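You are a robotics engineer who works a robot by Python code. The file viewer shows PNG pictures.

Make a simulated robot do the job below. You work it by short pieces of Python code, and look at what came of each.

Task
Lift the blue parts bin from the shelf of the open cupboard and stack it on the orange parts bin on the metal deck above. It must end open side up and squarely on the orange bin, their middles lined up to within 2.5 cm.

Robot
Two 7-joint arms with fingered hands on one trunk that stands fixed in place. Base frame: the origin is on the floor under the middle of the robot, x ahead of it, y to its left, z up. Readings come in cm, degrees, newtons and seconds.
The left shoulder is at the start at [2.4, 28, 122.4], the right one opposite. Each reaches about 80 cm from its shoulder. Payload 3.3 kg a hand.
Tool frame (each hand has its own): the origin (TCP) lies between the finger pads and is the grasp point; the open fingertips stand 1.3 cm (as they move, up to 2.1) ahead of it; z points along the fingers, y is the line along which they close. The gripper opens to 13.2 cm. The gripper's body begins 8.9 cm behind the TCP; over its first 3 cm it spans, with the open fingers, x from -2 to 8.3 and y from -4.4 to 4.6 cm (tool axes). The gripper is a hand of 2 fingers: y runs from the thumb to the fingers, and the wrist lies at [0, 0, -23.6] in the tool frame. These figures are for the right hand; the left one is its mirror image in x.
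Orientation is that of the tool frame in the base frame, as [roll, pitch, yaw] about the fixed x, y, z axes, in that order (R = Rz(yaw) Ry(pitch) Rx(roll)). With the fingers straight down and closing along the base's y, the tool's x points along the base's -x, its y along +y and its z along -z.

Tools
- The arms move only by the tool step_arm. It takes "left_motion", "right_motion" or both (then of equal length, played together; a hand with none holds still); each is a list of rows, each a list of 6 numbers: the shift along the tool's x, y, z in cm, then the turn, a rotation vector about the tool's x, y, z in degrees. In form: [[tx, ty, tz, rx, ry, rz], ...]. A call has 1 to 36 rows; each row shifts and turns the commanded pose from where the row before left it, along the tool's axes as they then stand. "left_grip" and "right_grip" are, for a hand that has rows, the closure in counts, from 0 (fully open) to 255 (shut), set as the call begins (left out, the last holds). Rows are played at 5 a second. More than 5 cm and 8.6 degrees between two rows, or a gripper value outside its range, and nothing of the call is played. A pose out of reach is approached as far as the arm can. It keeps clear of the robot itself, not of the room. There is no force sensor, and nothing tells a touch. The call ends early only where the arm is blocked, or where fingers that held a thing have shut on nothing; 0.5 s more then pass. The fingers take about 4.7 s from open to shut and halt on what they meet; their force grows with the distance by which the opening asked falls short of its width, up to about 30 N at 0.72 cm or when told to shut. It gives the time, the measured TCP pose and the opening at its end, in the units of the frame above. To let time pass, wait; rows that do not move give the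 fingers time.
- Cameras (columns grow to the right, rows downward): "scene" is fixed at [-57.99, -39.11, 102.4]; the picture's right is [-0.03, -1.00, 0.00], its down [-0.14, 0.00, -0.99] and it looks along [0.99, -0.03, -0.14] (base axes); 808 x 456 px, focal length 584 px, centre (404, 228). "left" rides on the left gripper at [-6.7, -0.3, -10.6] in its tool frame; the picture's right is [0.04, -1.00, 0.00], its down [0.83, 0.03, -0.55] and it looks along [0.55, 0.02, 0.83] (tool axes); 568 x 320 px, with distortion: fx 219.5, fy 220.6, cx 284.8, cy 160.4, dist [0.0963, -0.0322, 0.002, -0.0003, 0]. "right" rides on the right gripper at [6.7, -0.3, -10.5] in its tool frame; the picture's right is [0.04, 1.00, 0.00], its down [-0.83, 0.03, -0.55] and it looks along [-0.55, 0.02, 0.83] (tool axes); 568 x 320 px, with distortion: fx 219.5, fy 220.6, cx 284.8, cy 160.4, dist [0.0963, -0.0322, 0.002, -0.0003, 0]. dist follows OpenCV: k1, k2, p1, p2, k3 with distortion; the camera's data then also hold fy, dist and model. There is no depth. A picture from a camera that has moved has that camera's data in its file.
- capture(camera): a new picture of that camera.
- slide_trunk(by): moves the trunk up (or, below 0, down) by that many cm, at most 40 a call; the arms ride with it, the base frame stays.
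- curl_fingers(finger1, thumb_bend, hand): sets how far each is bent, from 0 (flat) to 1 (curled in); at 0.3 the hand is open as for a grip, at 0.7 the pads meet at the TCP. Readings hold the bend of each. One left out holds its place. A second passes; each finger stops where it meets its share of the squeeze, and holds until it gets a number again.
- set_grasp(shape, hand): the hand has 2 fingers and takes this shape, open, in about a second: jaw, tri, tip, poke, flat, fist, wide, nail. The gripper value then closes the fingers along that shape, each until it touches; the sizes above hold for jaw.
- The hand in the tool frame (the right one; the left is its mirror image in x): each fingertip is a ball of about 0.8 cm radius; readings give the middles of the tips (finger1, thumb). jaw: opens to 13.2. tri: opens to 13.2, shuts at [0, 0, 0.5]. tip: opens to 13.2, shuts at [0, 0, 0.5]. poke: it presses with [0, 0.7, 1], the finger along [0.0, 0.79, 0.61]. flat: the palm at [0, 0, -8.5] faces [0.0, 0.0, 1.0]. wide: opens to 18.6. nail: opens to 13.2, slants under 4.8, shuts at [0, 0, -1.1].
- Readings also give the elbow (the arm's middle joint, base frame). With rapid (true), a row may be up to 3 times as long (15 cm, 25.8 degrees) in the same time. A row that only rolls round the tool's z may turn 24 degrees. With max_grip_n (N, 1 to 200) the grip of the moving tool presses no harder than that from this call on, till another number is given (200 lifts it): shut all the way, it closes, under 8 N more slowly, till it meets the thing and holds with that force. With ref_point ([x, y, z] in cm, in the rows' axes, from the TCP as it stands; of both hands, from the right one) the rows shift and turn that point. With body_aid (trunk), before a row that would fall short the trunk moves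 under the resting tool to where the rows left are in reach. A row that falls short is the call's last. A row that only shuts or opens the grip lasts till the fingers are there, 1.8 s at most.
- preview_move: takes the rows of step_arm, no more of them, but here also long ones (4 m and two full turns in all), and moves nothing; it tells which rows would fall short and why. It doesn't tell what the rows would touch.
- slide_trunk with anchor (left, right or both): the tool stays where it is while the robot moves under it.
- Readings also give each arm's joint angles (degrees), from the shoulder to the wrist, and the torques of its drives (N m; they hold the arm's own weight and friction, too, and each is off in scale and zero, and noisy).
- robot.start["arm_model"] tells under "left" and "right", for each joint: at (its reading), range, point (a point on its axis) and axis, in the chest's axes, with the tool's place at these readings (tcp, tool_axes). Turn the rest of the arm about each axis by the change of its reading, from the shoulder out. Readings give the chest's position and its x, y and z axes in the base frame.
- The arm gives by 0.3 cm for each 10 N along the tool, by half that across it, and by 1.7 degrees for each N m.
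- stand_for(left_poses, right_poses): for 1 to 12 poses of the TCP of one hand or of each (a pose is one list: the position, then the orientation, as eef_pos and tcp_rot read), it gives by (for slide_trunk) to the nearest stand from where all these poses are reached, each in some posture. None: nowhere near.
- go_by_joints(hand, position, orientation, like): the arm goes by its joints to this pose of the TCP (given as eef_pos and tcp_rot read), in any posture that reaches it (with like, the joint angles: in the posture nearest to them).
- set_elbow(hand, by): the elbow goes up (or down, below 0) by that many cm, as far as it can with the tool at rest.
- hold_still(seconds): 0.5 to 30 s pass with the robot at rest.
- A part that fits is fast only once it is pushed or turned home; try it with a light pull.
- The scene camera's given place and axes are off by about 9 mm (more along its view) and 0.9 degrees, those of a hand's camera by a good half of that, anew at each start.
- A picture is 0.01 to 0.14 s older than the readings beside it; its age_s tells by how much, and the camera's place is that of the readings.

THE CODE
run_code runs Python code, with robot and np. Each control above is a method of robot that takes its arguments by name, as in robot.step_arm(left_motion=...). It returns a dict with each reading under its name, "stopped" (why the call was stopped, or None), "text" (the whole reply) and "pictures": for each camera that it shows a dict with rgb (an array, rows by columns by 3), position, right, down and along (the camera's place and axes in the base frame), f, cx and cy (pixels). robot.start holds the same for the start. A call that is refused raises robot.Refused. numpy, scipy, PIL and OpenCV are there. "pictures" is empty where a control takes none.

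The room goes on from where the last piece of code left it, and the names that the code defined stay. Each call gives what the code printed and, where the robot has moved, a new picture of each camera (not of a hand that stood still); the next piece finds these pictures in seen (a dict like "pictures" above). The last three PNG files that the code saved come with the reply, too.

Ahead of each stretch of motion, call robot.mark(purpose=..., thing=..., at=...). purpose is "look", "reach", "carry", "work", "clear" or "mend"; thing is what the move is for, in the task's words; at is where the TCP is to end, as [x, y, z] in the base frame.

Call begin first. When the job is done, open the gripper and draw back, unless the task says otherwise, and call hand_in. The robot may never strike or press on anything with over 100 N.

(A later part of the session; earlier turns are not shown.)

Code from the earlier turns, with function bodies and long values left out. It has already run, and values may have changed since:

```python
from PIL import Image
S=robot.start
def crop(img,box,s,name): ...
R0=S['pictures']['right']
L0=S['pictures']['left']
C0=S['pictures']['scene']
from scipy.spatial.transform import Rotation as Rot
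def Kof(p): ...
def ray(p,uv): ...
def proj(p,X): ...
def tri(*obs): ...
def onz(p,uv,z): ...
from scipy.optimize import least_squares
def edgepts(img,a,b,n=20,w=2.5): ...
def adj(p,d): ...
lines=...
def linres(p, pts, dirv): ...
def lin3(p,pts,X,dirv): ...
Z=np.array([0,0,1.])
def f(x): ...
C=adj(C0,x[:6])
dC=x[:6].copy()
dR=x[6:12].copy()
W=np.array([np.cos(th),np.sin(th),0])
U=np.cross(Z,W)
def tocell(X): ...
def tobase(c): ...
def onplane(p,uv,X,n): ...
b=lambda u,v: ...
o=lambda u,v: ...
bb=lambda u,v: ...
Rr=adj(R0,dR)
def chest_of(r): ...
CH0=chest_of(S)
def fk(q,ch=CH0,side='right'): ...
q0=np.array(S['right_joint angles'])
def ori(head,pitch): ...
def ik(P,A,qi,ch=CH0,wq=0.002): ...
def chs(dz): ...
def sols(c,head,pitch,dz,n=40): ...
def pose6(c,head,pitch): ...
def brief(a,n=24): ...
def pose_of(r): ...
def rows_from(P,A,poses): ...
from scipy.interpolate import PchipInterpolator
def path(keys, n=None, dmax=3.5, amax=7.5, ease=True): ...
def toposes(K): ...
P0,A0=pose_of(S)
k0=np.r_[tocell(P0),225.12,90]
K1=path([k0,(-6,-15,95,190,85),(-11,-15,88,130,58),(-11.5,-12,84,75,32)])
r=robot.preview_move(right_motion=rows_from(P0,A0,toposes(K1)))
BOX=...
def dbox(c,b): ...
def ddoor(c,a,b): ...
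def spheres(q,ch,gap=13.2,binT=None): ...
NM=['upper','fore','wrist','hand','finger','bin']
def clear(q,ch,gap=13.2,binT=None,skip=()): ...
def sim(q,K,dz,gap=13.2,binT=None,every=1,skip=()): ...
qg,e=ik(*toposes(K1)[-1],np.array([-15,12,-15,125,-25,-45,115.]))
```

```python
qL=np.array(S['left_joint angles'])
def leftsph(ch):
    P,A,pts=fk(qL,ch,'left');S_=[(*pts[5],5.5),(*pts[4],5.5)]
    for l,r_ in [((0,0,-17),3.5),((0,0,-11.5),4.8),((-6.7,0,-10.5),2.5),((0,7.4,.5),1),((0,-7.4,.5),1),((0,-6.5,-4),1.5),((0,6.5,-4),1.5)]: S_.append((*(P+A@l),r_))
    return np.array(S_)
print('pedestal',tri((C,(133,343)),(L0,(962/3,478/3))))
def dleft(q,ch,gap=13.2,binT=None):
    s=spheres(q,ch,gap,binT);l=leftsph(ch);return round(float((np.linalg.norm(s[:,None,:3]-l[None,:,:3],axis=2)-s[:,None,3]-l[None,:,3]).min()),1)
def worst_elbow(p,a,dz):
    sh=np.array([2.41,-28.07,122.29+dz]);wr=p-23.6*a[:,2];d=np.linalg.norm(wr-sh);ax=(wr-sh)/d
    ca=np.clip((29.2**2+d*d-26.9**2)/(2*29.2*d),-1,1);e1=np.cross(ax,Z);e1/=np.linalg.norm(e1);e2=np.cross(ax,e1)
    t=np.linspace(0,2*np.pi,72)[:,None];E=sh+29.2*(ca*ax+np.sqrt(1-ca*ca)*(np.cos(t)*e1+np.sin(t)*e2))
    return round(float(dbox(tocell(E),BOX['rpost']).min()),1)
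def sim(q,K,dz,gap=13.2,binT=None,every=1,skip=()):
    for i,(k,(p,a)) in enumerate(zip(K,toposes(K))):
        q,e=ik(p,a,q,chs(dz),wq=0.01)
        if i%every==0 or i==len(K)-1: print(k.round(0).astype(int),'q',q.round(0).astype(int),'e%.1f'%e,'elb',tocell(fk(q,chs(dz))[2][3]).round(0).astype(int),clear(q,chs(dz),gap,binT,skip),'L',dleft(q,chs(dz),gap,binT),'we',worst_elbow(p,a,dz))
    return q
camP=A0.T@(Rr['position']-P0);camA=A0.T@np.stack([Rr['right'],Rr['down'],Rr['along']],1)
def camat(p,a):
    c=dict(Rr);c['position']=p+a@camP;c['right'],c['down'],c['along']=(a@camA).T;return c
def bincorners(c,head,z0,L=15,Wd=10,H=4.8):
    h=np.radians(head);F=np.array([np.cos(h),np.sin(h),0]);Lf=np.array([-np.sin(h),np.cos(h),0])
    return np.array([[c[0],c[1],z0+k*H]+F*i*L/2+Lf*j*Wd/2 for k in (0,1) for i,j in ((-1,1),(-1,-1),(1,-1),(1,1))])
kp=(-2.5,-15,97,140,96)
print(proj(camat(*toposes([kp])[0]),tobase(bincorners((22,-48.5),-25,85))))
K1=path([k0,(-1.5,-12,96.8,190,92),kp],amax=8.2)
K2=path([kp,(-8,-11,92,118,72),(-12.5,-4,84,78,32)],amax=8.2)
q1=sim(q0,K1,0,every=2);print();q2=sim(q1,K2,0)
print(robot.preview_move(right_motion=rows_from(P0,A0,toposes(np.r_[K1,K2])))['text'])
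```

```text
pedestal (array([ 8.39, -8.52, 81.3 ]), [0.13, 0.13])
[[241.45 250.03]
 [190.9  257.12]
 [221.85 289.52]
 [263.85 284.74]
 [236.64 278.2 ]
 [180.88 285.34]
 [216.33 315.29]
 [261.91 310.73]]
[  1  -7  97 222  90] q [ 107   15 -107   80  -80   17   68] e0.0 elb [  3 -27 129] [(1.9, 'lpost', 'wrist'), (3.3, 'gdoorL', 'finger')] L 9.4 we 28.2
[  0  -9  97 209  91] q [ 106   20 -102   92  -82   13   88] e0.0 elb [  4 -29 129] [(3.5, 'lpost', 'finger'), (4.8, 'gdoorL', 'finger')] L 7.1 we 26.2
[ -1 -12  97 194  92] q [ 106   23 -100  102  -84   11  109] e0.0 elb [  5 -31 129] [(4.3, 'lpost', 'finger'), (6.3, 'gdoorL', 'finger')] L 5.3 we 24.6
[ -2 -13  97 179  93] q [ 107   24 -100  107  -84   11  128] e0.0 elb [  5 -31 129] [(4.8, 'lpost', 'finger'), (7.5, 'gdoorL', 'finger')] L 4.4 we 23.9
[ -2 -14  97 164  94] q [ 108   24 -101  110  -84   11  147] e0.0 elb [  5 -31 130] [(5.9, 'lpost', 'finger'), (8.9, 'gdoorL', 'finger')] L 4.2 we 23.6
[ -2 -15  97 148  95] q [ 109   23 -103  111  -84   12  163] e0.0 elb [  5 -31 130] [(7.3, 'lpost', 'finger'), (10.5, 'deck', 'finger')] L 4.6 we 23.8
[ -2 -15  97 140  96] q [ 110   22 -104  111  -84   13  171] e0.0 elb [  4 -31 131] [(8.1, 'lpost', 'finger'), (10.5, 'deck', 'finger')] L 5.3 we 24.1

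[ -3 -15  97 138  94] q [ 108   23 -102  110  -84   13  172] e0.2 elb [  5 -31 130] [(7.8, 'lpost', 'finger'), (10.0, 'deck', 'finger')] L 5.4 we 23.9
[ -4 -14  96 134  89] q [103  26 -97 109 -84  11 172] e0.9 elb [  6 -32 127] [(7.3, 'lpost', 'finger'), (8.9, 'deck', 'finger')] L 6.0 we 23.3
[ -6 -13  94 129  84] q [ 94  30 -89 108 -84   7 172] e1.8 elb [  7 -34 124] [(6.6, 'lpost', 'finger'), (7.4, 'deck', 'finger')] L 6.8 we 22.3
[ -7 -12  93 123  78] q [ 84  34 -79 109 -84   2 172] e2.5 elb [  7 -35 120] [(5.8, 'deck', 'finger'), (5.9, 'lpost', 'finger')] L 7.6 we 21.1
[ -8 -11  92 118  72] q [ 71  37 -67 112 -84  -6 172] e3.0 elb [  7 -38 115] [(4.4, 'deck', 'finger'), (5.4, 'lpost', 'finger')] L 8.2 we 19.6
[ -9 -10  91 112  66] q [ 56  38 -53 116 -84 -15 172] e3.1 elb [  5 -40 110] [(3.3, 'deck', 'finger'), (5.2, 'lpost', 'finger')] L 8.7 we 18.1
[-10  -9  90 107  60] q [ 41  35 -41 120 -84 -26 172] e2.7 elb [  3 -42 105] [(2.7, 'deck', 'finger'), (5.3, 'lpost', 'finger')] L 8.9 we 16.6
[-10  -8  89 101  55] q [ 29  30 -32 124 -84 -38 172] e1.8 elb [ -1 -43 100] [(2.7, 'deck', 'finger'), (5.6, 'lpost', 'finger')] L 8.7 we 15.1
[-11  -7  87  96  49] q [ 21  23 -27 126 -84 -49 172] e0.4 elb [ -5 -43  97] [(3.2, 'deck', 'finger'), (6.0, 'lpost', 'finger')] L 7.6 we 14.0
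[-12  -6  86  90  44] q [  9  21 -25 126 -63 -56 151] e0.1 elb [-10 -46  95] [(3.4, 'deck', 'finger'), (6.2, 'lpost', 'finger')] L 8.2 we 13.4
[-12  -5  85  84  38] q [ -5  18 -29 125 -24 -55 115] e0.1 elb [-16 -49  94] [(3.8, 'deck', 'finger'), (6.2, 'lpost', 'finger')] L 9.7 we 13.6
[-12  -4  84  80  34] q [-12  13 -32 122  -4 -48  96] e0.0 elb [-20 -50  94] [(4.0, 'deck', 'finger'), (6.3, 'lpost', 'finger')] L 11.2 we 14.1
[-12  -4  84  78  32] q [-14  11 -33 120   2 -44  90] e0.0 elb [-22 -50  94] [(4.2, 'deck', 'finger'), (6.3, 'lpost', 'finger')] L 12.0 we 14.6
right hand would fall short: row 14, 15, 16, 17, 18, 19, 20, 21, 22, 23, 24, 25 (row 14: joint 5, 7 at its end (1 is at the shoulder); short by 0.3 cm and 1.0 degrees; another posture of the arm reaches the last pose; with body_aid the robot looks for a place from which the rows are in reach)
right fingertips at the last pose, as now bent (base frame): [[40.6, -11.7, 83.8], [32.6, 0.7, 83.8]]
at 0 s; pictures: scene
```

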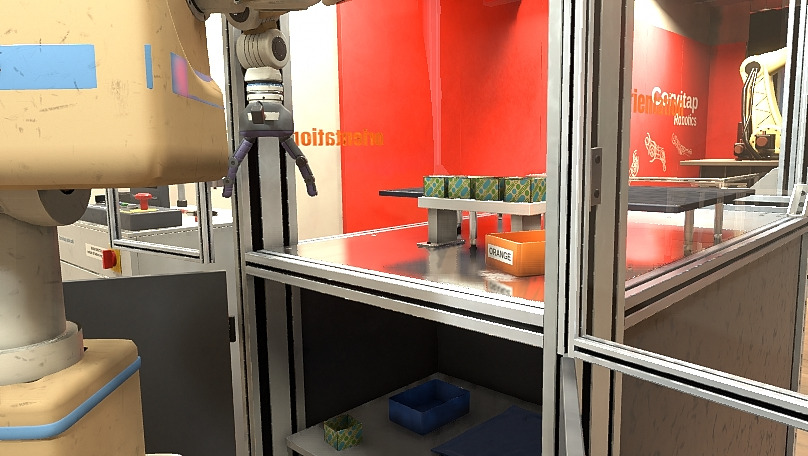

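```python
kp=(-4,-14,97,142,94)
print(proj(camat(*toposes([kp])[0]),tobase(bincorners((22,-48.5),-25,85))))
K1=path([k0,(-1.8,-11.5,96.8,190,91),kp],amax=8.2)
K2=path([kp,(-8.5,-11.5,93,136,66),(-12.5,-4,84,76,32)],amax=8.2)
q1=sim(q0,K1,0,every=3);print();q2=sim(q1,K2,0)
print(robot.preview_move(right_motion=rows_from(P0,A0,toposes(np.r_[K1,K2])))['text'])
# the way into the cupboard, trunk 30 lower
K3=path([(-12.5,-4,54,76,32),(-8,-12,55,48,32),(4,-15.3,56,10,32),(20,-15,55,-2,32),(30,-15,49.3,-2,32)],amax=8.2,dmax=4)
print();q3=sim(q2,K3,-30,skip=('shelf',))
Kall=np.r_[K1[1::2],K1[-1:],K2[1::2],K2[-1:],(K3+[0,0,30,0,0])]
print(len(Kall),robot.preview_move(right_motion=rows_from(P0,A0,toposes(Kall)))['text'])
```

```text
[[235.95 261.69]
 [184.61 268.11]
 [213.97 301.55]
 [256.77 297.13]
 [230.44 290.64]
 [173.62 297.21]
 [207.57 328.38]
 [254.14 324.11]]
[  1  -7  97 222  90] q [ 107   15 -107   80  -80   17   68] e0.0 elb [  2 -27 129] [(1.9, 'lpost', 'wrist'), (3.3, 'gdoorL', 'finger')] L 9.4 we 28.2
[ -1 -10  97 200  91] q [ 106   21 -101   97  -83   12  100] e0.0 elb [  4 -30 129] [(3.8, 'lpost', 'finger'), (5.4, 'gdoorL', 'finger')] L 5.8 we 25.5
[ -3 -13  97 175  92] q [106  23 -99 106 -84  11 132] e0.0 elb [  5 -31 129] [(4.5, 'lpost', 'finger'), (7.1, 'gdoorL', 'finger')] L 3.8 we 24.4
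[ -4 -14  97 151  93] q [ 108   22 -100  111  -84   12  162] e0.0 elb [  4 -31 130] [(6.2, 'lpost', 'finger'), (9.2, 'gdoorL', 'finger')] L 3.6 we 24.6
[ -4 -14  97 142  94] q [ 108   21 -101  111  -84   13  171] e0.0 elb [  4 -30 130] [(6.9, 'lpost', 'finger'), (10.0, 'gdoorL', 'finger')] L 4.2 we 24.9

[ -4 -14  97 142  91] q [ 107   23 -100  112  -82   12  171] e0.0 elb [  5 -31 130] [(6.8, 'lpost', 'finger'), (9.9, 'gdoorL', 'finger')] L 4.1 we 24.3
[ -5 -13  96 141  86] q [105  27 -99 113 -78  11 170] e0.0 elb [  6 -33 128] [(6.6, 'lpost', 'finger'), (9.5, 'deck', 'finger')] L 4.0 we 22.9
[ -7 -13  95 140  78] q [101  33 -98 116 -73   9 169] e0.0 elb [  7 -35 127] [(6.3, 'lpost', 'finger'), (8.7, 'deck', 'finger')] L 4.1 we 21.0
[ -8 -12  94 138  71] q [ 97  38 -97 117 -66   7 168] e0.0 elb [  8 -37 124] [(6.1, 'lpost', 'finger'), (7.9, 'deck', 'finger')] L 4.4 we 19.1
[ -9 -11  93 135  64] q [ 91  42 -96 118 -59   4 167] e0.0 elb [  8 -39 122] [(5.9, 'lpost', 'finger'), (7.0, 'deck', 'finger')] L 5.1 we 17.3
[-10 -10  91 131  58] q [ 86  45 -96 119 -52   0 166] e0.0 elb [  8 -41 120] [(5.7, 'lpost', 'finger'), (6.2, 'deck', 'finger')] L 6.0 we 15.6
[-10  -9  90 125  52] q [ 80  48 -96 121 -44  -6 165] e0.0 elb [  8 -43 118] [(5.5, 'deck', 'finger'), (5.6, 'lpost', 'finger')] L 6.8 we 14.0
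[-11  -9  89 119  47] q [ 73  50 -96 122 -36 -12 164] e0.0 elb [  8 -44 116] [(5.0, 'deck', 'finger'), (5.6, 'lpost', 'finger')] L 7.6 we 12.6
[-11  -8  88 113  43] q [ 67  51 -96 124 -27 -20 162] e0.0 elb [  7 -45 114] [(4.5, 'deck', 'finger'), (5.6, 'lpost', 'finger')] L 8.4 we 11.5
[-12  -7  87 106  40] q [ 60  51 -96 125 -17 -28 158] e0.0 elb [  6 -46 111] [(4.2, 'deck', 'finger'), (5.6, 'lpost', 'finger')] L 9.1 we 10.9
[-12  -6  86  99  37] q [ 53  49 -97 125  -5 -35 152] e0.0 elb [  5 -46 109] [(4.0, 'deck', 'finger'), (5.8, 'lpost', 'finger')] L 9.8 we 10.9
[-12  -6  86  92  35] q [ 45  45 -97 124   9 -42 143] e0.0 elb [  4 -46 106] [(3.9, 'deck', 'finger'), (5.9, 'lpost', 'finger')] L 10.5 we 11.6
[-12  -5  85  84  33] q [ 37  40 -97 123  27 -47 131] e0.0 elb [  1 -45 103] [(4.0, 'deck', 'finger'), (6.2, 'lpost', 'finger')] L 11.3 we 13.0
[-12  -4  84  79  32] q [ 32  34 -97 120  41 -50 120] e0.0 elb [ -1 -45 100] [(4.1, 'deck', 'finger'), (6.4, 'lpost', 'finger')] L 11.8 we 14.3
[-12  -4  84  76  32] q [ 30  31 -97 119  48 -50 115] e0.0 elb [ -3 -44  99] [(4.2, 'deck', 'finger'), (6.5, 'lpost', 'finger')] L 11.9 we 15.0
every row is in reach
right fingertips at the last pose, as now bent (base frame): [[40.4, -11.8, 83.8], [32.8, 0.9, 83.8]]

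[-12  -5  54  73  32] q [ 27  30 -97 120  56 -50 108] e0.0 elb [ -4 -44  68] [(5.2, 'deck', 'upper'), (7.4, 'lpost', 'finger')] L 11.9 we 14.5
[-11  -7  54  67  32] q [ 20  28 -95 122  71 -49  94] e0.0 elb [ -7 -45  67] [(7.4, 'deck', 'upper'), (9.6, 'lpost', 'finger')] L 11.5 we 13.8
[-10 -10  55  59  32] q [ 13  23 -91 124  84 -45  80] e0.0 elb [-10 -46  65] [(9.8, 'deck', 'upper'), (12.6, 'lpost', 'finger')] L 11.5 we 13.4
[ -9 -12  55  51  32] q [  1  18 -77 125  84 -39  71] e0.0 elb [-16 -48  64] [(12.7, 'gbox', 'finger'), (13.1, 'deck', 'upper')] L 11.8 we 13.5
[ -7 -13  55  43  32] q [ -6  11 -68 124  84 -34  65] e0.0 elb [-20 -48  63] [(12.4, 'doorL', 'finger'), (12.5, 'gbox', 'finger')] L 12.1 we 14.5
[ -5 -14  55  35  32] q [ -9   4 -60 122  84 -30  62] e0.0 elb [-24 -46  63] [(10.4, 'lpost', 'finger'), (11.3, 'doorL', 'finger')] L 12.5 we 15.5
[ -3 -14  56  26  32] q [-10  -3 -53 119  84 -27  60] e0.0 elb [-26 -44  64] [(8.4, 'lpost', 'finger'), (10.2, 'doorL', 'finger')] L 11.1 we 16.7
[  0 -15  56  18  32] q [ -9  -9 -46 116  84 -24  59] e0.0 elb [-27 -41  64] [(7.0, 'lpost', 'finger'), (9.8, 'doorL', 'finger')] L 9.4 we 17.8
[  4 -15  56  11  32] q [ -4 -14 -38 110  84 -24  60] e0.0 elb [-27 -38  64] [(6.9, 'lpost', 'finger'), (8.0, 'gbox', 'finger')] L 7.7 we 18.6
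[  8 -15  56   6  32] q [  3 -14 -32 103  84 -26  62] e0.0 elb [-24 -35  65] [(4.6, 'gbox', 'finger'), (6.9, 'lpost', 'finger')] L 6.2 we 19.1
[ 11 -15  56   2  32] q [  9 -14 -26  96  82 -28  65] e0.0 elb [-22 -33  65] [(3.5, 'gbox', 'finger'), (6.7, 'lpost', 'finger')] L 5.7 we 19.5
[ 15 -15  55  -1  32] q [ 15 -12 -21  88  79 -31  70] e0.0 elb [-19 -32  66] [(3.2, 'gbox', 'finger'), (6.5, 'lpost', 'finger')] L 7.0 we 20.1
[ 19 -15  55  -2  32] q [ 20 -10 -17  81  74 -33  75] e0.0 elb [-16 -31  66] [(3.9, 'gbox', 'finger'), (6.5, 'lpost', 'finger')] L 9.4 we 20.5
[ 23 -15  54  -2  32] q [ 24  -8 -12  73  66 -33  82] e0.0 elb [-14 -31  67] [(4.5, 'gbox', 'finger'), (6.4, 'lpost', 'finger')] L 11.8 we 21.0
[ 27 -15  52  -2  32] q [ 28  -6  -8  61  57 -30  90] e0.0 elb [-12 -30  68] [(2.6, 'gbox', 'hand'), (6.5, 'lpost', 'finger')] L 14.0 we 22.2
[ 29 -15  50  -2  32] q [ 33  -4  -5  50  51 -26  96] e0.0 elb [-10 -30  69] [(1.2, 'gbox', 'hand'), (6.5, 'lpost', 'finger')] L 14.8 we 23.8
[ 30 -15  49  -2  32] q [ 35  -4  -4  44  48 -24 100] e0.0 elb [ -9 -29  70] [(1.0, 'gbox', 'hand'), (6.5, 'lpost', 'finger')] L 14.7 we 24.8
32 right hand would fall short: row 23, 24, 25, 26, 27 (row 23: the arm would meet the robot's body; short by 2.8 cm and 8.0 degrees; another posture of the arm reaches the last pose; with body_aid the robot looks for a place from which the rows are in reach)
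right fingertips at the last pose, as now bent (base frame): [[53.3, -48.9, 79.2], [64.1, -38.9, 79.2]]
at 0 s; pictures: scene
```

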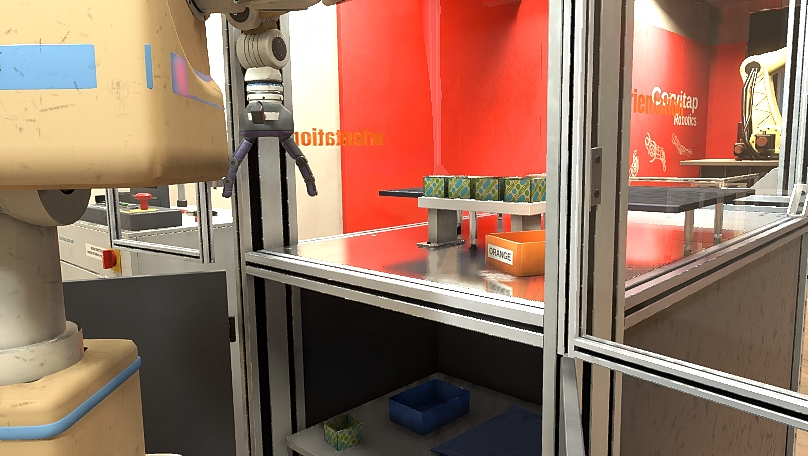

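```python
K3=path([(-12.5,-4,54,76,32),(-3,-14,55,63,32),(10,-17,56,35,32),(21,-15.5,54.5,5,32),(30,-15,49.3,-2,32)],amax=8.2,dmax=4)
pre=np.r_[K1[2::3],K1[-1:],K2[2::3]]
Kall=np.r_[pre,(K3+[0,0,30,0,0])]
print(len(Kall),robot.preview_move(right_motion=rows_from(P0,A0,toposes(Kall)))['text'])
for dz in (10,15,20):
  K5=path([(-12,-10,94,72,32),(-1,-19,95,55,32),(8,-33,95,18,32),(14,-43,95,-15,32),(19,-47,93,-25,32)],amax=8.2,dmax=4)
  Kall=np.r_[pre,(K5+[0,0,-dz,0,0])]
  print(dz,len(pre),len(Kall),robot.preview_move(right_motion=rows_from(P0,A0,toposes(Kall)))['text'])
```

```text
26 every row is in reach
right fingertips at the last pose, as now bent (base frame): [[53.2, -49.0, 79.2], [64.1, -38.9, 79.2]]
10 10 26 every row is in reach
right fingertips at the last pose, as now bent (base frame): [[21.1, -61.3, 82.8], [35.1, -56.2, 82.8]]
15 10 26 every row is in reach
right fingertips at the last pose, as now bent (base frame): [[21.1, -61.3, 77.8], [35.1, -56.2, 77.8]]
20 10 26 every row is in reach
right fingertips at the last pose, as now bent (base frame): [[21.1, -61.3, 72.8], [35.1, -56.2, 72.8]]
at 0 s; pictures: scene
```

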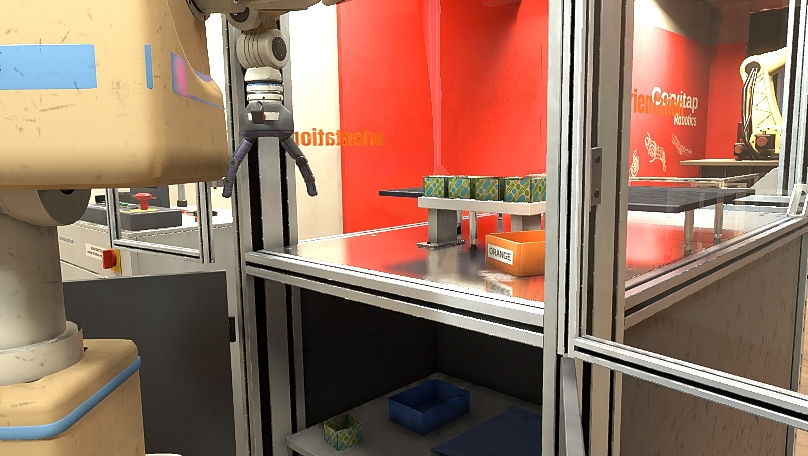

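```python
cur={'k':k0.copy(),'P':P0.copy(),'A':A0.copy()}
LOG=[]
def go(K,**kw):
    ps=toposes(K);r=robot.step_arm(right_motion=rows_from(cur['P'],cur['A'],ps),**kw)
    cur['k']=np.array(K[-1],float);cur['P'],cur['A']=ps[-1];rep(r);return r
def kof(r):
    p,a=pose_of(r);y=a[:,1];h=np.degrees(np.arctan2(y@U,y@W))+90
    return np.r_[tocell(p),h,np.degrees(np.arctan2(-a[2,2],a[2,0])),np.degrees(np.arcsin(y[2]))]
def rep(r):
    LOG.append(r)
    print('t',r['t'],'stopped',r['stopped']);print('tcp cell',kof(r),'gap',r['right_finger_gap'],'elbow',tocell(r['right_elbow']))
    print('q',r['right_joint angles'],'tau',r['right_joint torques'],'tips',r['right_fingertips']);print('chest',r['chest position'],r['chest axes'][2],r['trunk travel left (down, up)'],'left',tocell(r['left_eef_pos']))
robot.mark(purpose='reach',thing='blue parts bin',at=[float(v) for v in tobase([30,-15,49.3])])
r1=go(K1)
```

```text
t 2.9 stopped None
tcp cell [ -4.07 -14.09  97.11 141.81  94.    -0.1 ] gap 13.19 elbow [  3.49 -30.39 132.26]
q [112.6, 20.6, -106.4, 112.6, -78.6, 14.7, 173.4] tau [13.38, -0.34, 4.09, -2.22, -0.26, 0.0, 0.0] tips [[-0.01, 7.34, 0.61], [0.07, -7.36, 0.57]]
chest [0.85, -0.19, 122.26] [0.0221, -0.0013, 0.9998] [-50.5, 25.6] left [-21.    -6.67 110.66]
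at 3 s; pictures: scene, right
```

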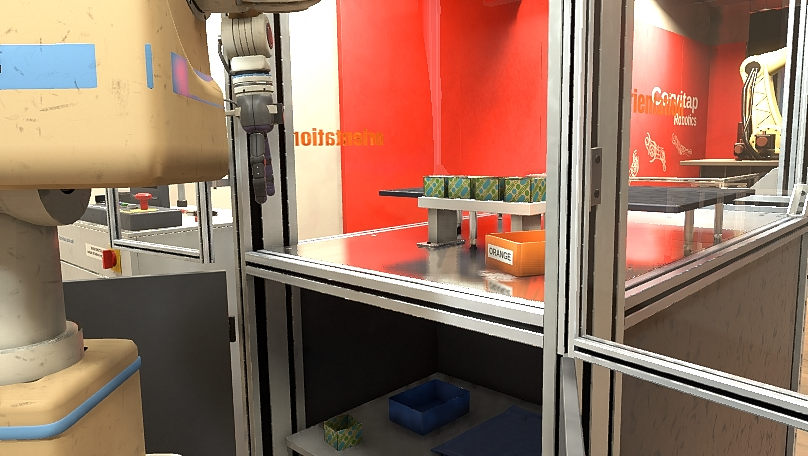

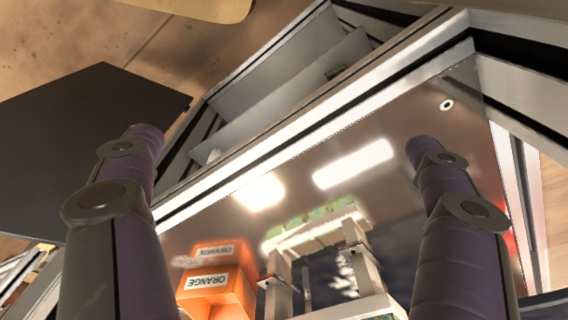

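```python
R1=seen['right'];C1=seen['scene']
crop(R1['rgb'],(160,230,320,320),10,'a.png')
Image.fromarray(R1['rgb']).resize((1704,960),Image.LANCZOS).save('r.png')
crop(C1['rgb'],(205,0,335,210),5,'hand.png')
```

```text
at 3 s; pictures: a.png, r.png, hand.png
```

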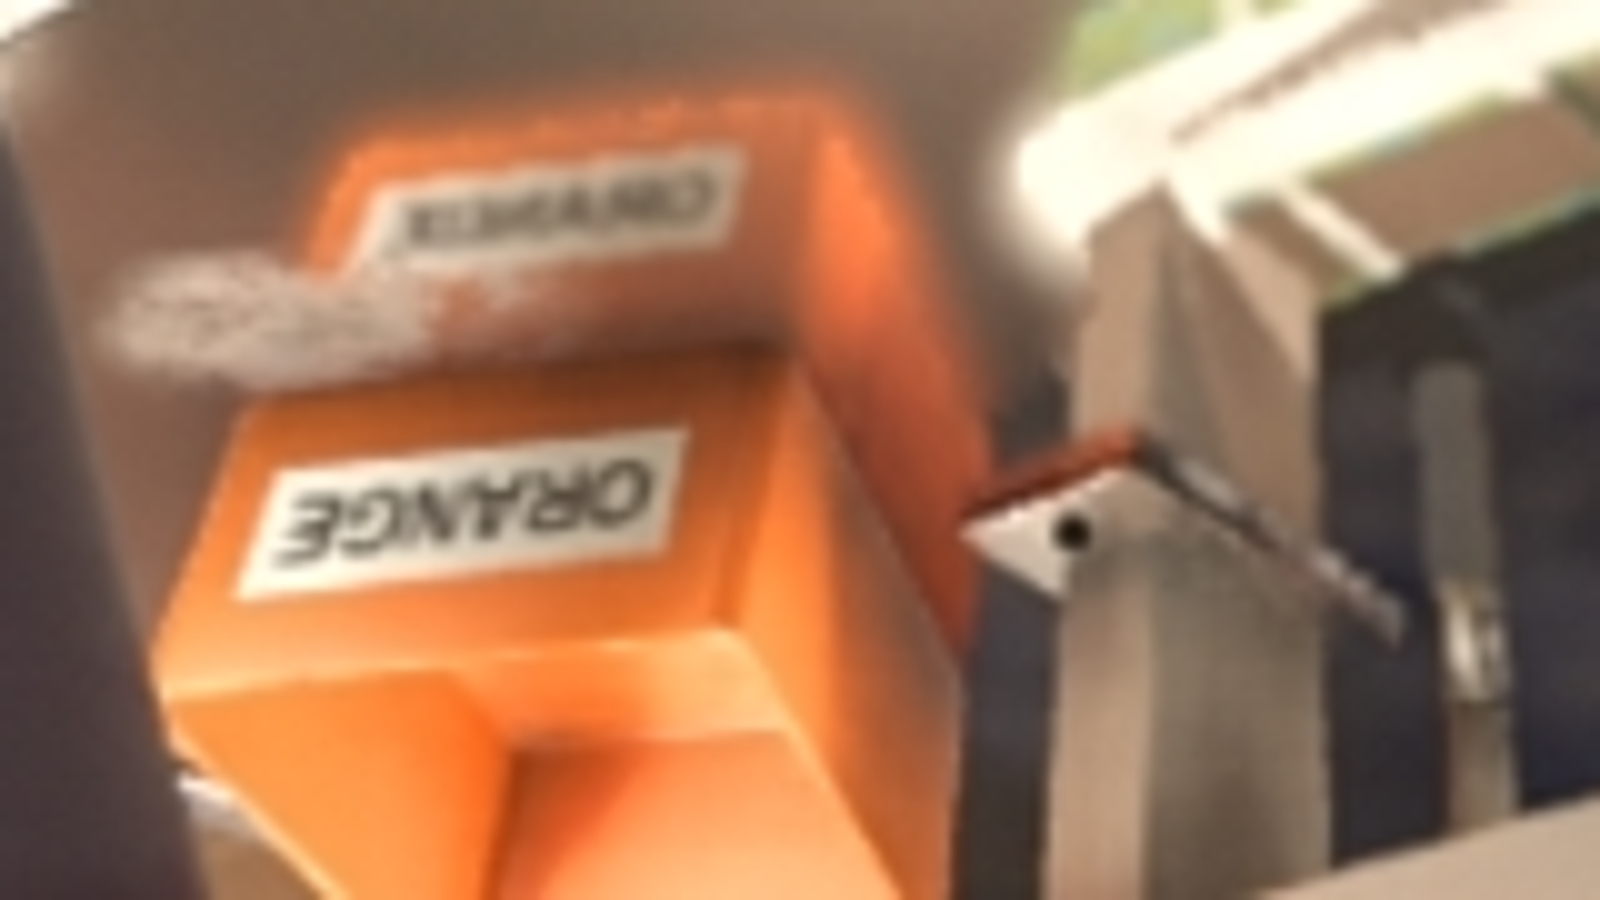

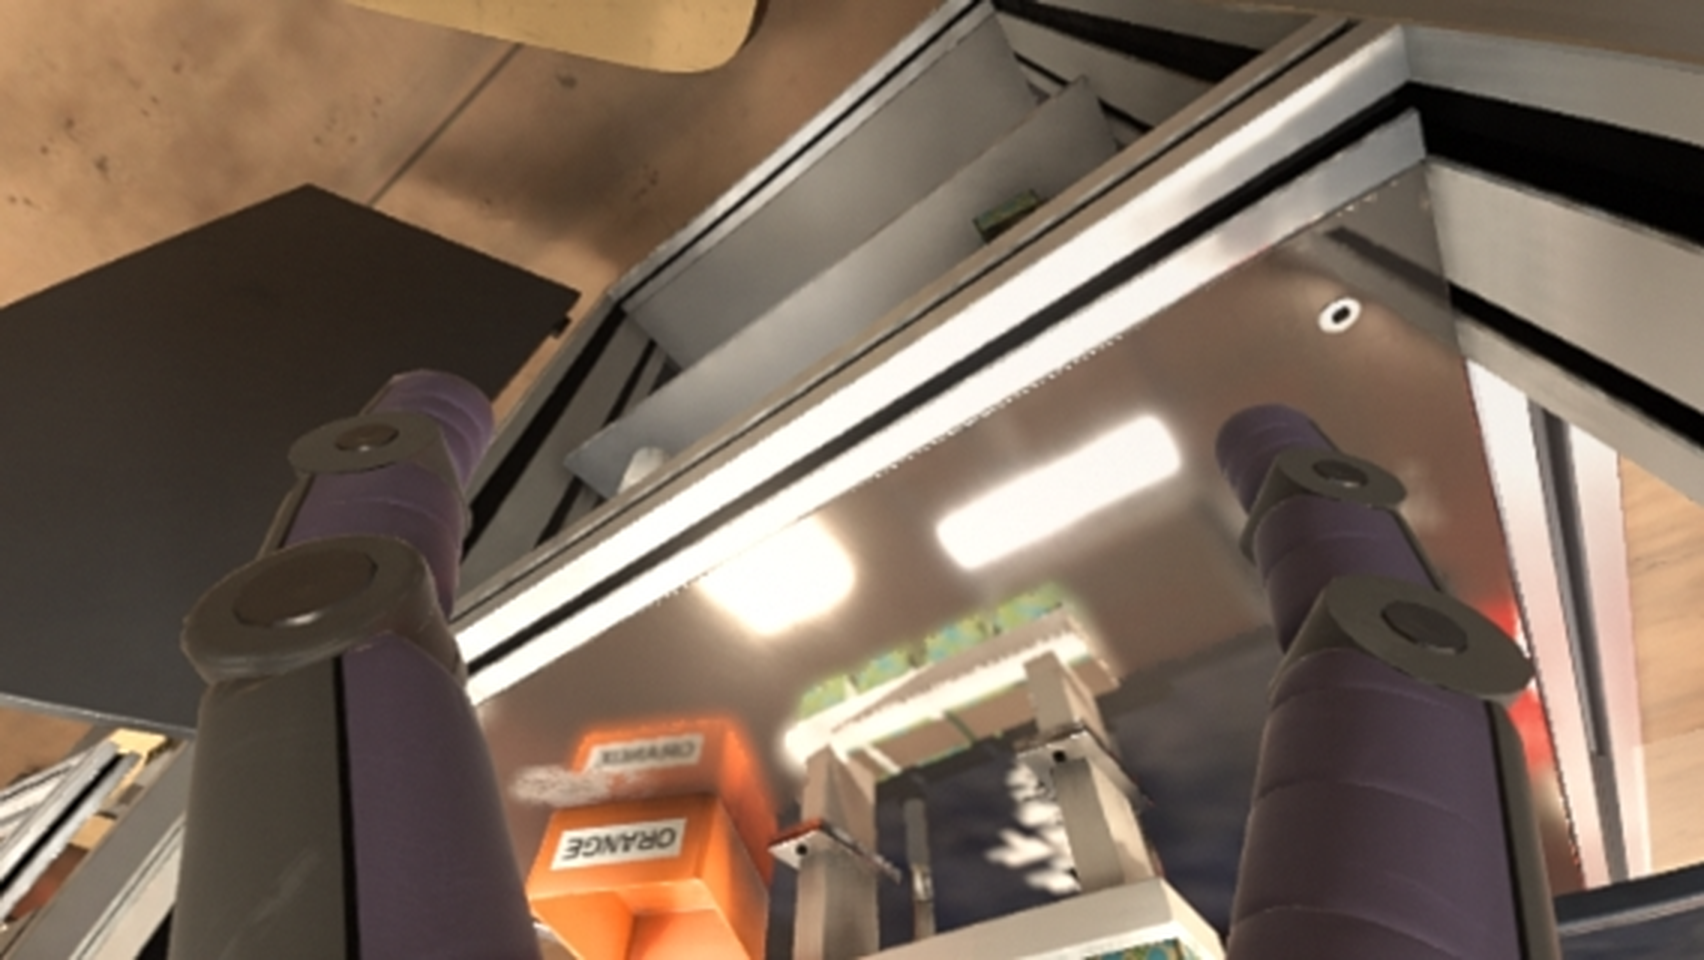

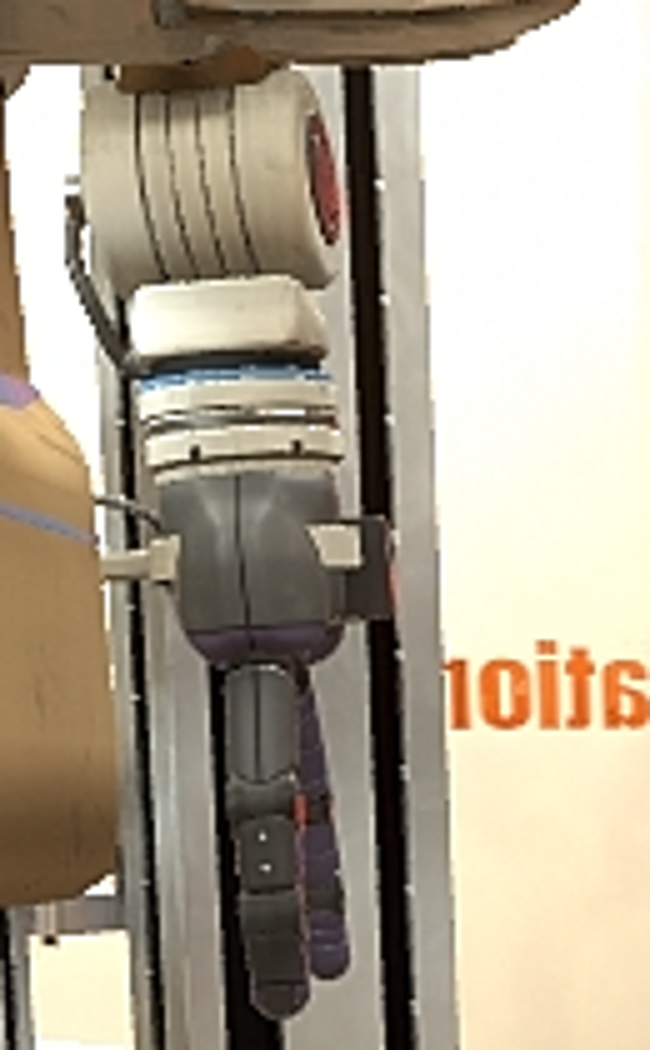

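```python
o14=lambda u,v:(470+u/14,215+v/14)
a10=lambda u,v:(160+u/10,230+v/10)
t3=lambda u,v:(u/3,v/3)
CAM={'C':(C0,0),'R0':(R0,1),'R1':(R1,1),'L0':(L0,2)}
OBS={
'O':[('C',(246,253.1),.7),('R0',t3(1012,382),1),('R1',t3(1402,22),1)],
'Oin':[('C',(200+450/7,220+208/7),1),('R0',t3(928,445),1),('R1',t3(1425,158),1)],
'screw':[('C',(200+620/7,220+200/7),.6),('R0',t3(805,452),.5),('R1',t3(1340,315),.5)],
'lTL':[('C',o14(252,400),.4),('R1',a10(665,552),.4)],
'lTR':[('C',o14(607,505),.4),('R1',a10(236,601),.4)],
'lBR':[('C',o14(600,708),.4),('R1',a10(276,469),.4)],
'lBL':[('C',o14(250,585),.4),('R1',a10(689,428),.4)],
'shL':[('C',(280+33/6,340+590/6),.7),('R1',t3(1085,78),1)],
'shR':[('L0',t3(1398,275),1),('R1',t3(565,460),1)],
'stT':[('C',o(128,260),.7),('R1',t3(1172,918),1)],
'stB':[('C',o(128,330),.7),('R1',t3(1160,878),1)],
'foot':[('C',o(120,585),1),('R0',(235/7,40+762/7),1),('R1',t3(1083,727),1)],
}
def tips(r):
    p,a=pose_of(r);return p+np.array(r['right_fingertips'])@a.T
KNOWN=[(tips(S)[0],(227.2,193.3)),(tips(S)[1],(312.5,191.7)),(tips(r1)[1],(205+281/5,993/5)),(tips(r1)[0],(205+325/5,956/5))]
def bundle(extra=None):
    global C,dC,dR,PT,thb
    names=list(OBS)
    X0=np.array([tri(*[(CAM[c][0],uv) for c,uv,_ in OBS[n]])[0] for n in names])
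    def f(x):
        d=x[:18].reshape(3,6);cams={k:adj(p,d[i]) for k,(p,i) in CAM.items()};C=cams['C']
        t_=np.radians(x[18]);W=np.array([np.cos(t_),np.sin(t_),0]);U=np.cross(Z,W);X=dict(zip(names,x[19:].reshape(-1,3)))
        r=[x[:3]/[.5,.5,.8],x[3:6]/.55,x[6:18]/.3]
        r+=[linres(C,np.r_[lines['v1'],lines['v1b']],Z)/.4,linres(C,lines['v2'],Z)/.4,linres(C,lines['v3'],Z)/.5]
        r+=[linres(C,lines['railbot'],U)/.3,linres(C,lines['shelfback'],U)/.3,linres(C,lines['shelfside'],W)/.3,linres(C,lines['leftrailtop'],W)/.3]
        r+=[(proj(C,P_)[0]-uv)/.8 for P_,uv in KNOWN]
        for n in names:
            for c,uv,s_ in OBS[n]: r.append((proj(cams[c],X[n])[0]-uv)/s_)
        r.append(np.array([X['O'][2]-X['Oin'][2],X['shL'][2]-X['shR'][2],X['lTL'][2]-X['lTR'][2],X['lBL'][2]-X['lBR'][2],(X['shL']-X['shR'])@W])/.05)
        return np.concatenate(r)
    s=least_squares(f,np.r_[np.zeros(18),-45,X0.ravel()],loss='soft_l1');x=s.x
    print(x[:18].reshape(3,6),x[18],s.cost)
    dC=x[:6];dR=x[6:12];C=adj(C0,dC);PT=dict(zip(names,x[19:].reshape(-1,3)))
    for n in names: print(n,tocell(PT[n]))
bundle()
R1a=adj(R1,dR)
d=tocell(PT['lTL']+PT['lBL'])-tocell(PT['lTR']+PT['lBR']);print('label heading',np.degrees(np.arctan2(d[1],d[0]))-90)
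zd=PT['O'][2]
print('orange bottom',[tocell(onz(R1a,a10(*uv),zd)) for uv in ((795,345),(250,398),(962,680))])
for h in (4.5,4.8,5.1): print('orange top',[tocell(onz(R1a,a10(*uv),zd+h)) for uv in ((728,630),(140,698),(895,895),(335,895))])
print('right foot',[tocell(onz(R1a,a10(*uv),zd+.5)) for uv in ((962,532),(1130,468))])
```

```text
[[-0.07 -0.74  0.14  0.15 -0.52  0.86]
 [-0.06  0.12  0.8   0.08  0.19  0.26]
 [-0.03  0.06  0.04 -0.1  -0.09  0.05]] -45.04396147774376 17.956531239550863
O [ 0.19  0.29 84.87]
Oin [ 4.07  0.23 84.87]
screw [ 7.56 -2.8  85.1 ]
lTL [ 17.11 -41.72  88.71]
lTR [ 13.8  -48.49  88.71]
lBR [ 13.69 -48.5   86.65]
lBL [ 17.08 -41.74  86.66]
shL [ 6.67 -0.2  46.6 ]
shR [  6.75 -61.03  46.6 ]
stT [ 26.26 -18.81  93.95]
stB [ 26.39 -18.71  92.24]
foot [ 24.95 -19.54  85.29]
label heading -26.375528936637075
orange bottom [array([ 18.62, -41.05,  84.87]), array([ 13.7 , -50.21,  84.87]), array([ 31.16, -47.55,  84.87])]
orange top [array([ 18.77, -41.67,  89.37]), array([ 14.25, -51.12,  89.37]), array([ 29.11, -46.92,  89.37]), array([ 22.17, -55.28,  89.37])]
orange top [array([ 18.27, -41.11,  89.67]), array([ 13.84, -50.4 ,  89.67]), array([ 28.43, -46.27,  89.67]), array([ 21.61, -54.49,  89.67])]
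orange top [array([ 17.78, -40.56,  89.97]), array([ 13.42, -49.68,  89.97]), array([ 27.75, -45.63,  89.97]), array([ 21.05, -53.7 ,  89.97])]
right foot [array([ 25.18, -42.46,  85.37]), array([ 25.2 , -38.22,  85.37])]
at 3 s; pictures: none, as the robot has not moved
```

```python
BOX['stand']=((26.2,-43.3,85),(36,-18.7,98.2))
K2=path([kp,(-8.5,-11.5,93,136,66),(-12.5,-4,84,76,32)],amax=8.2)
pv=robot.preview_move(right_motion=rows_from(cur['P'],cur['A'],toposes(K2)))['text'];print(pv)
if pv.startswith('every'): r2=go(K2)
```

```text
every row is in reach
right fingertips at the last pose, as now bent (base frame): [[40.4, -11.8, 83.8], [32.8, 0.9, 83.8]]
t 7.0 stopped None
tcp cell [-12.57  -4.14  84.15  75.98  31.9    0.21] gap 13.2 elbow [ -2.16 -42.87  99.89]
q [33.6, 30.6, -102.6, 119.1, 52.9, -51.3, 114.1] tau [6.98, 0.02, 2.59, 3.28, 0.4, 0.57, 0.03] tips [[-0.01, 7.34, 0.61], [-0.02, -7.56, 0.52]]
chest [0.7, -0.11, 122.19] [0.0213, -0.0011, 0.9998] [-50.5, 25.6] left [-21.1   -6.65 110.66]
at 7 s; pictures: scene, right
```

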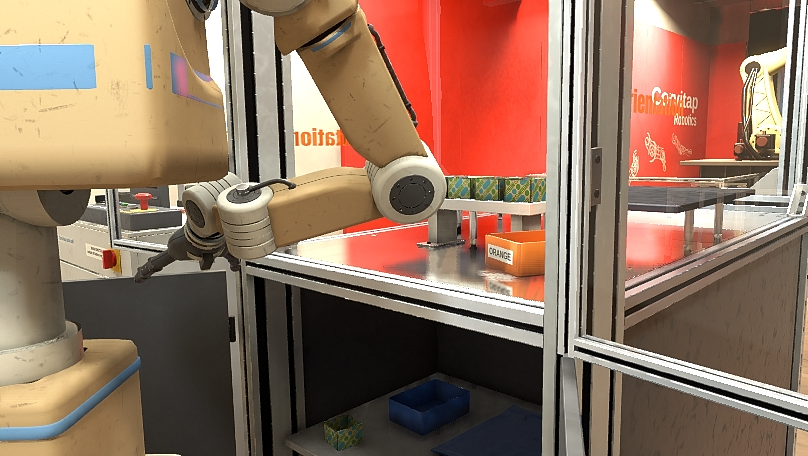

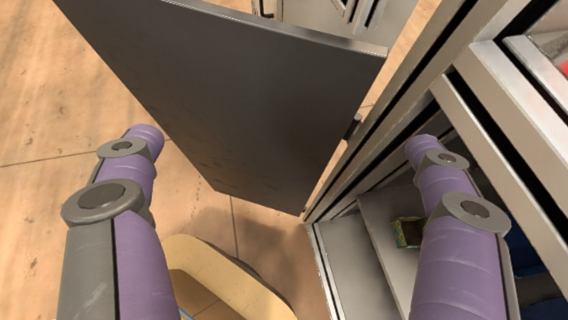

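```python
R2=seen['right'];C2=seen['scene']
q=np.array(r2['right_joint angles']);ch=chest_of(r2);p,a,pts=fk(q,ch);print(tocell(p),tocell(pts[3]))
QS=[]
for i in range(14):
    qq=q.copy();qq[4]-=16;q,e=ik(p,a,qq,ch);QS.append(q);print(q.round(0),tocell(fk(q,ch)[2][3]))
R2a=adj(R2,dR)
print('door top',[tocell(onz(R2a,uv,80.5)) for uv in ((388,48),(170,0))],tri((R2a,(386,57)),(adj(R0,dR),t3(1090,370)),(C,(200+182/7,220+360/7))))
q3=sim(QS[5],K3,-30,skip=('shelf',))
```

```text
[-12.96  -4.19  84.3 ] [ -2.25 -42.87  99.61]
[ 30.  31. -98. 119.  51. -51. 112.] [ -2.99 -43.76  99.  ]
[ 27.  31. -94. 119.  48. -50. 111.] [ -3.81 -44.6   98.41]
[ 24.  31. -90. 120.  46. -49. 109.] [ -4.69 -45.41  97.85]
[ 20.  31. -85. 120.  43. -49. 107.] [ -5.66 -46.17  97.3 ]
[ 17.  30. -81. 120.  41. -48. 106.] [ -6.7  -46.9   96.77]
[ 14.  29. -76. 120.  38. -48. 104.] [ -7.84 -47.57  96.27]
[ 10.  28. -72. 120.  35. -47. 102.] [ -9.07 -48.2   95.78]
[  7.  27. -67. 120.  33. -46. 100.] [-10.42 -48.78  95.33]
[  3.  25. -63. 120.  30. -46.  98.] [-11.88 -49.29  94.91]
[ -0.  23. -58. 120.  26. -46.  96.] [-13.46 -49.71  94.53]
[ -3.  21. -54. 121.  23. -45.  94.] [-15.18 -50.04  94.21]
[ -7.  18. -49. 121.  20. -45.  92.] [-17.01 -50.26  93.95]
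[-10.  15. -44. 121.  16. -44.  89.] [-18.96 -50.33  93.78]
[-13.  12. -40. 121.  12. -44.  87.] [-21.01 -50.24  93.7 ]
door top [array([-0.63,  5.71, 80.5 ]), array([-18.94,  15.34,  80.5 ])] (array([49.33, -7.67, 81.29]), [0.05, 0.04, 0.01])
[-12  -5  54  75  32] q [ 13  32 -76 121  37 -47 106] e0.0 elb [ -7 -49  67] [(7.0, 'lpost', 'finger'), (7.5, 'deck', 'upper')] L 12.0 we 13.8
[-10  -8  54  74  32] q [ 11  37 -76 124  39 -45 106] e0.0 elb [ -6 -51  68] [(6.8, 'deck', 'upper'), (6.9, 'rpost', 'upper')] L 12.0 we 11.4
[ -8 -10  55  71  32] q [  9  42 -75 127  42 -44 107] e0.0 elb [ -5 -53  69] [(4.4, 'rpost', 'upper'), (5.7, 'deck', 'upper')] L 12.8 we 8.6
[ -5 -13  55  66  32] q [  7  46 -73 129  45 -43 108] e0.0 elb [ -5 -55  70] [(2.5, 'rpost', 'upper'), (4.0, 'doorR', 'upper')] L 14.3 we 6.6
[ -2 -15  55  61  32] q [  6  49 -71 130  48 -44 111] e0.0 elb [ -4 -56  71] [(1.5, 'rpost', 'upper'), (3.0, 'doorR', 'upper')] L 16.2 we 5.5
[  2 -16  55  53  32] q [  6  49 -69 129  52 -47 111] e0.0 elb [ -4 -56  71] [(1.6, 'rpost', 'upper'), (3.1, 'doorR', 'upper')] L 18.0 we 5.1
[  5 -17  56  46  32] q [  7  46 -66 127  57 -51 109] e0.0 elb [ -4 -55  71] [(2.4, 'rpost', 'upper'), (4.0, 'doorR', 'upper')] L 17.6 we 5.5
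[  9 -17  56  38  32] q [  9  42 -63 123  63 -55 106] e0.0 elb [ -5 -53  69] [(4.1, 'rpost', 'upper'), (5.1, 'deck', 'upper')] L 16.8 we 6.6
[ 12 -17  56  30  32] q [ 12  37 -60 117  70 -58 101] e0.0 elb [ -5 -50  68] [(4.0, 'gbox', 'finger'), (6.1, 'deck', 'upper')] L 15.8 we 8.3
[ 14 -17  56  22  32] q [ 16  30 -58 110  78 -60  95] e0.0 elb [ -6 -47  67] [(3.5, 'gbox', 'finger'), (7.0, 'deck', 'upper')] L 14.9 we 10.8
[ 17 -16  55  15  32] q [ 20  23 -56 100  83 -61  93] e0.0 elb [ -7 -43  67] [(3.1, 'gbox', 'finger'), (7.3, 'deck', 'upper')] L 14.5 we 13.7
[ 20 -16  55   7  32] q [ 25  18 -53  87  81 -61  97] e0.0 elb [ -7 -39  67] [(3.2, 'gbox', 'finger'), (7.2, 'lpost', 'finger')] L 14.7 we 16.8
[ 23 -15  54   2  32] q [ 27  15 -47  75  69 -59 108] e0.0 elb [ -6 -37  67] [(4.0, 'gbox', 'finger'), (6.9, 'lpost', 'finger')] L 16.6 we 19.2
[ 27 -15  52  -1  32] q [ 30  12 -41  62  57 -54 117] e0.0 elb [ -6 -35  68] [(2.4, 'gbox', 'hand'), (6.6, 'lpost', 'finger')] L 18.4 we 21.7
[ 29 -15  50  -2  32] q [ 33  10 -37  51  49 -48 125] e0.0 elb [ -6 -34  69] [(1.2, 'gbox', 'hand'), (6.0, 'deck', 'upper')] L 18.8 we 23.7
[ 30 -15  49  -2  32] q [ 35   9 -36  45  45 -45 128] e0.0 elb [ -6 -33  70] [(1.0, 'gbox', 'hand'), (5.5, 'deck', 'upper')] L 18.3 we 24.8
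at 7 s; pictures: none, as the robot has not moved
```

```python
q3=sim(QS[13],K3,-30,skip=('shelf',))
r3=robot.set_elbow(hand='right',by=-6.0);rep(r3);print(r3['text'][:300])
```

```text
[-12  -5  54  75  32] q [-13  15 -38 122  10 -44  90] e0.0 elb [-20 -51  64] [(7.0, 'lpost', 'finger'), (9.0, 'doorL', 'finger')] L 12.0 we 13.8
[-10  -8  54  74  32] q [-16  19 -36 125   9 -43  93] e0.0 elb [-19 -53  65] [(8.7, 'lpost', 'finger'), (11.2, 'doorL', 'finger')] L 12.0 we 11.4
[ -8 -10  55  71  32] q [-19  24 -33 128  10 -42  97] e0.0 elb [-18 -56  66] [(9.8, 'doorR', 'upper'), (10.5, 'gbox', 'finger')] L 12.8 we 8.6
[ -5 -13  55  66  32] q [-21  27 -29 130  11 -41 100] e0.0 elb [-18 -58  67] [(8.0, 'doorR', 'upper'), (8.5, 'gbox', 'finger')] L 14.3 we 6.6
[ -2 -15  55  61  32] q [-22  28 -26 130  13 -42 103] e0.0 elb [-17 -58  67] [(7.3, 'gbox', 'finger'), (7.4, 'doorR', 'upper')] L 16.2 we 5.5
[  2 -16  55  53  32] q [-21  26 -23 129  17 -44 102] e0.0 elb [-18 -57  67] [(7.5, 'gbox', 'finger'), (8.3, 'doorR', 'upper')] L 18.0 we 5.1
[  5 -17  56  46  32] q [-19  21 -21 128  24 -47  97] e0.0 elb [-18 -55  66] [(8.8, 'gbox', 'finger'), (10.0, 'lpost', 'finger')] L 17.6 we 5.5
[  9 -17  56  38  32] q [-14  16 -20 124  32 -49  90] e0.0 elb [-19 -52  64] [(6.4, 'gbox', 'finger'), (9.3, 'deck', 'wrist')] L 16.8 we 6.6
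[ 12 -17  56  30  32] q [ -8  10 -20 119  43 -49  82] e0.0 elb [-19 -48  63] [(4.0, 'gbox', 'finger'), (8.7, 'deck', 'wrist')] L 15.8 we 8.3
[ 14 -17  56  22  32] q [ -2   4 -20 112  54 -46  74] e0.0 elb [-19 -44  63] [(3.5, 'gbox', 'finger'), (8.4, 'deck', 'wrist')] L 13.9 we 10.8
[ 17 -16  55  15  32] q [  5  -1 -19 103  61 -43  72] e0.0 elb [-18 -39  63] [(3.1, 'gbox', 'finger'), (7.9, 'lpost', 'finger')] L 11.7 we 13.7
[ 20 -16  55   7  32] q [ 14  -4 -17  91  64 -39  75] e0.0 elb [-16 -35  65] [(3.2, 'gbox', 'finger'), (7.2, 'lpost', 'finger')] L 11.4 we 16.8
[ 23 -15  54   2  32] q [ 21  -4 -13  78  61 -36  82] e0.0 elb [-14 -33  66] [(4.0, 'gbox', 'finger'), (6.9, 'lpost', 'finger')] L 13.4 we 19.2
[ 27 -15  52  -1  32] q [ 27  -4  -9  63  55 -32  91] e0.0 elb [-12 -31  67] [(2.4, 'gbox', 'hand'), (6.6, 'lpost', 'finger')] L 14.8 we 21.7
[ 29 -15  50  -2  32] q [ 32  -4  -7  50  50 -27  98] e0.0 elb [-10 -30  69] [(1.2, 'gbox', 'hand'), (6.5, 'lpost', 'finger')] L 15.1 we 23.7
[ 30 -15  49  -2  32] q [ 35  -3  -5  44  48 -24 101] e0.0 elb [ -9 -29  70] [(1.0, 'gbox', 'hand'), (6.5, 'lpost', 'finger')] L 14.9 we 24.8
t 8.6 stopped None
tcp cell [-12.57  -4.15  84.15  76.08  32.1    0.21] gap 13.2 elbow [-16.04 -49.87  94.09]
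q [-5.5, 19.4, -50.3, 120.5, 20.7, -45.0, 92.7] tau [4.37, -0.19, 0.74, 4.67, 0.04, 0.7, 0.01] tips [[-0.01, 7.34, 0.61], [-0.02, -7.56, 0.52]]
chest [0.65, -0.1, 122.17] [0.021, -0.001, 0.9998] [-50.5, 25.6] left [-21.08  -6.65 110.64]
t: 8.6
left_eef_pos: [28.35, -1.56, 110.64]
left_tcp_rot: [179.9, -0.1, -180.0]
left_finger_gap: 13.21
left_shape: jaw
left_bend: [0.3, 0.3]
left_fingertips: [[0.03, 7.39, 0.57], [-0.01, -7.45, 0.48]]
left_joint angles: [137.6, -11.0, -98.5, 90.7, -69.4, 45.2, -73.3]
left_joint torques: [9.11, 5.77,
at 9 s; pictures: scene
```

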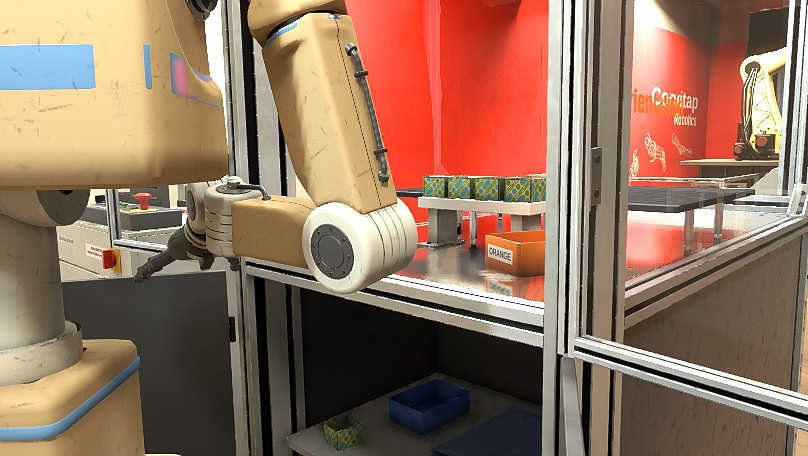

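```python
q=np.array(r3['right_joint angles'])
for dz in range(0,-31,-5): print(dz,clear(q,chs(dz)))
r4=robot.slide_trunk(by=-30);rep(r4)
```

```text
0 [(4.4, 'deck', 'finger'), (6.7, 'lpost', 'finger')]
-5 [(4.7, 'deck', 'finger'), (6.7, 'lpost', 'finger')]
-10 [(6.7, 'lpost', 'finger'), (7.0, 'deck', 'finger')]
-15 [(6.7, 'lpost', 'finger'), (8.2, 'doorL', 'finger')]
-20 [(6.7, 'lpost', 'finger'), (8.2, 'doorL', 'finger')]
-25 [(6.7, 'lpost', 'finger'), (8.2, 'doorL', 'finger')]
-30 [(6.7, 'lpost', 'finger'), (8.2, 'doorL', 'finger')]
t 12.9 stopped None
tcp cell [-12.61  -4.01  54.18  76.06  32.     0.16] gap 13.2 elbow [-24.27 -49.57  64.81]
q [-14.2, 6.2, -34.6, 125.1, 10.1, -41.9, 76.8] tau [0.45, -1.88, -0.97, 4.16, -0.43, 0.68, 0.11] tips [[-0.01, 7.34, 0.61], [-0.02, -7.56, 0.52]]
chest [4.06, 0.02, 92.36] [0.1858, -0.0008, 0.9826] [-20.5, 55.6] left [-21.07  -6.62  80.75]
at 13 s; pictures: scene, right, left
```

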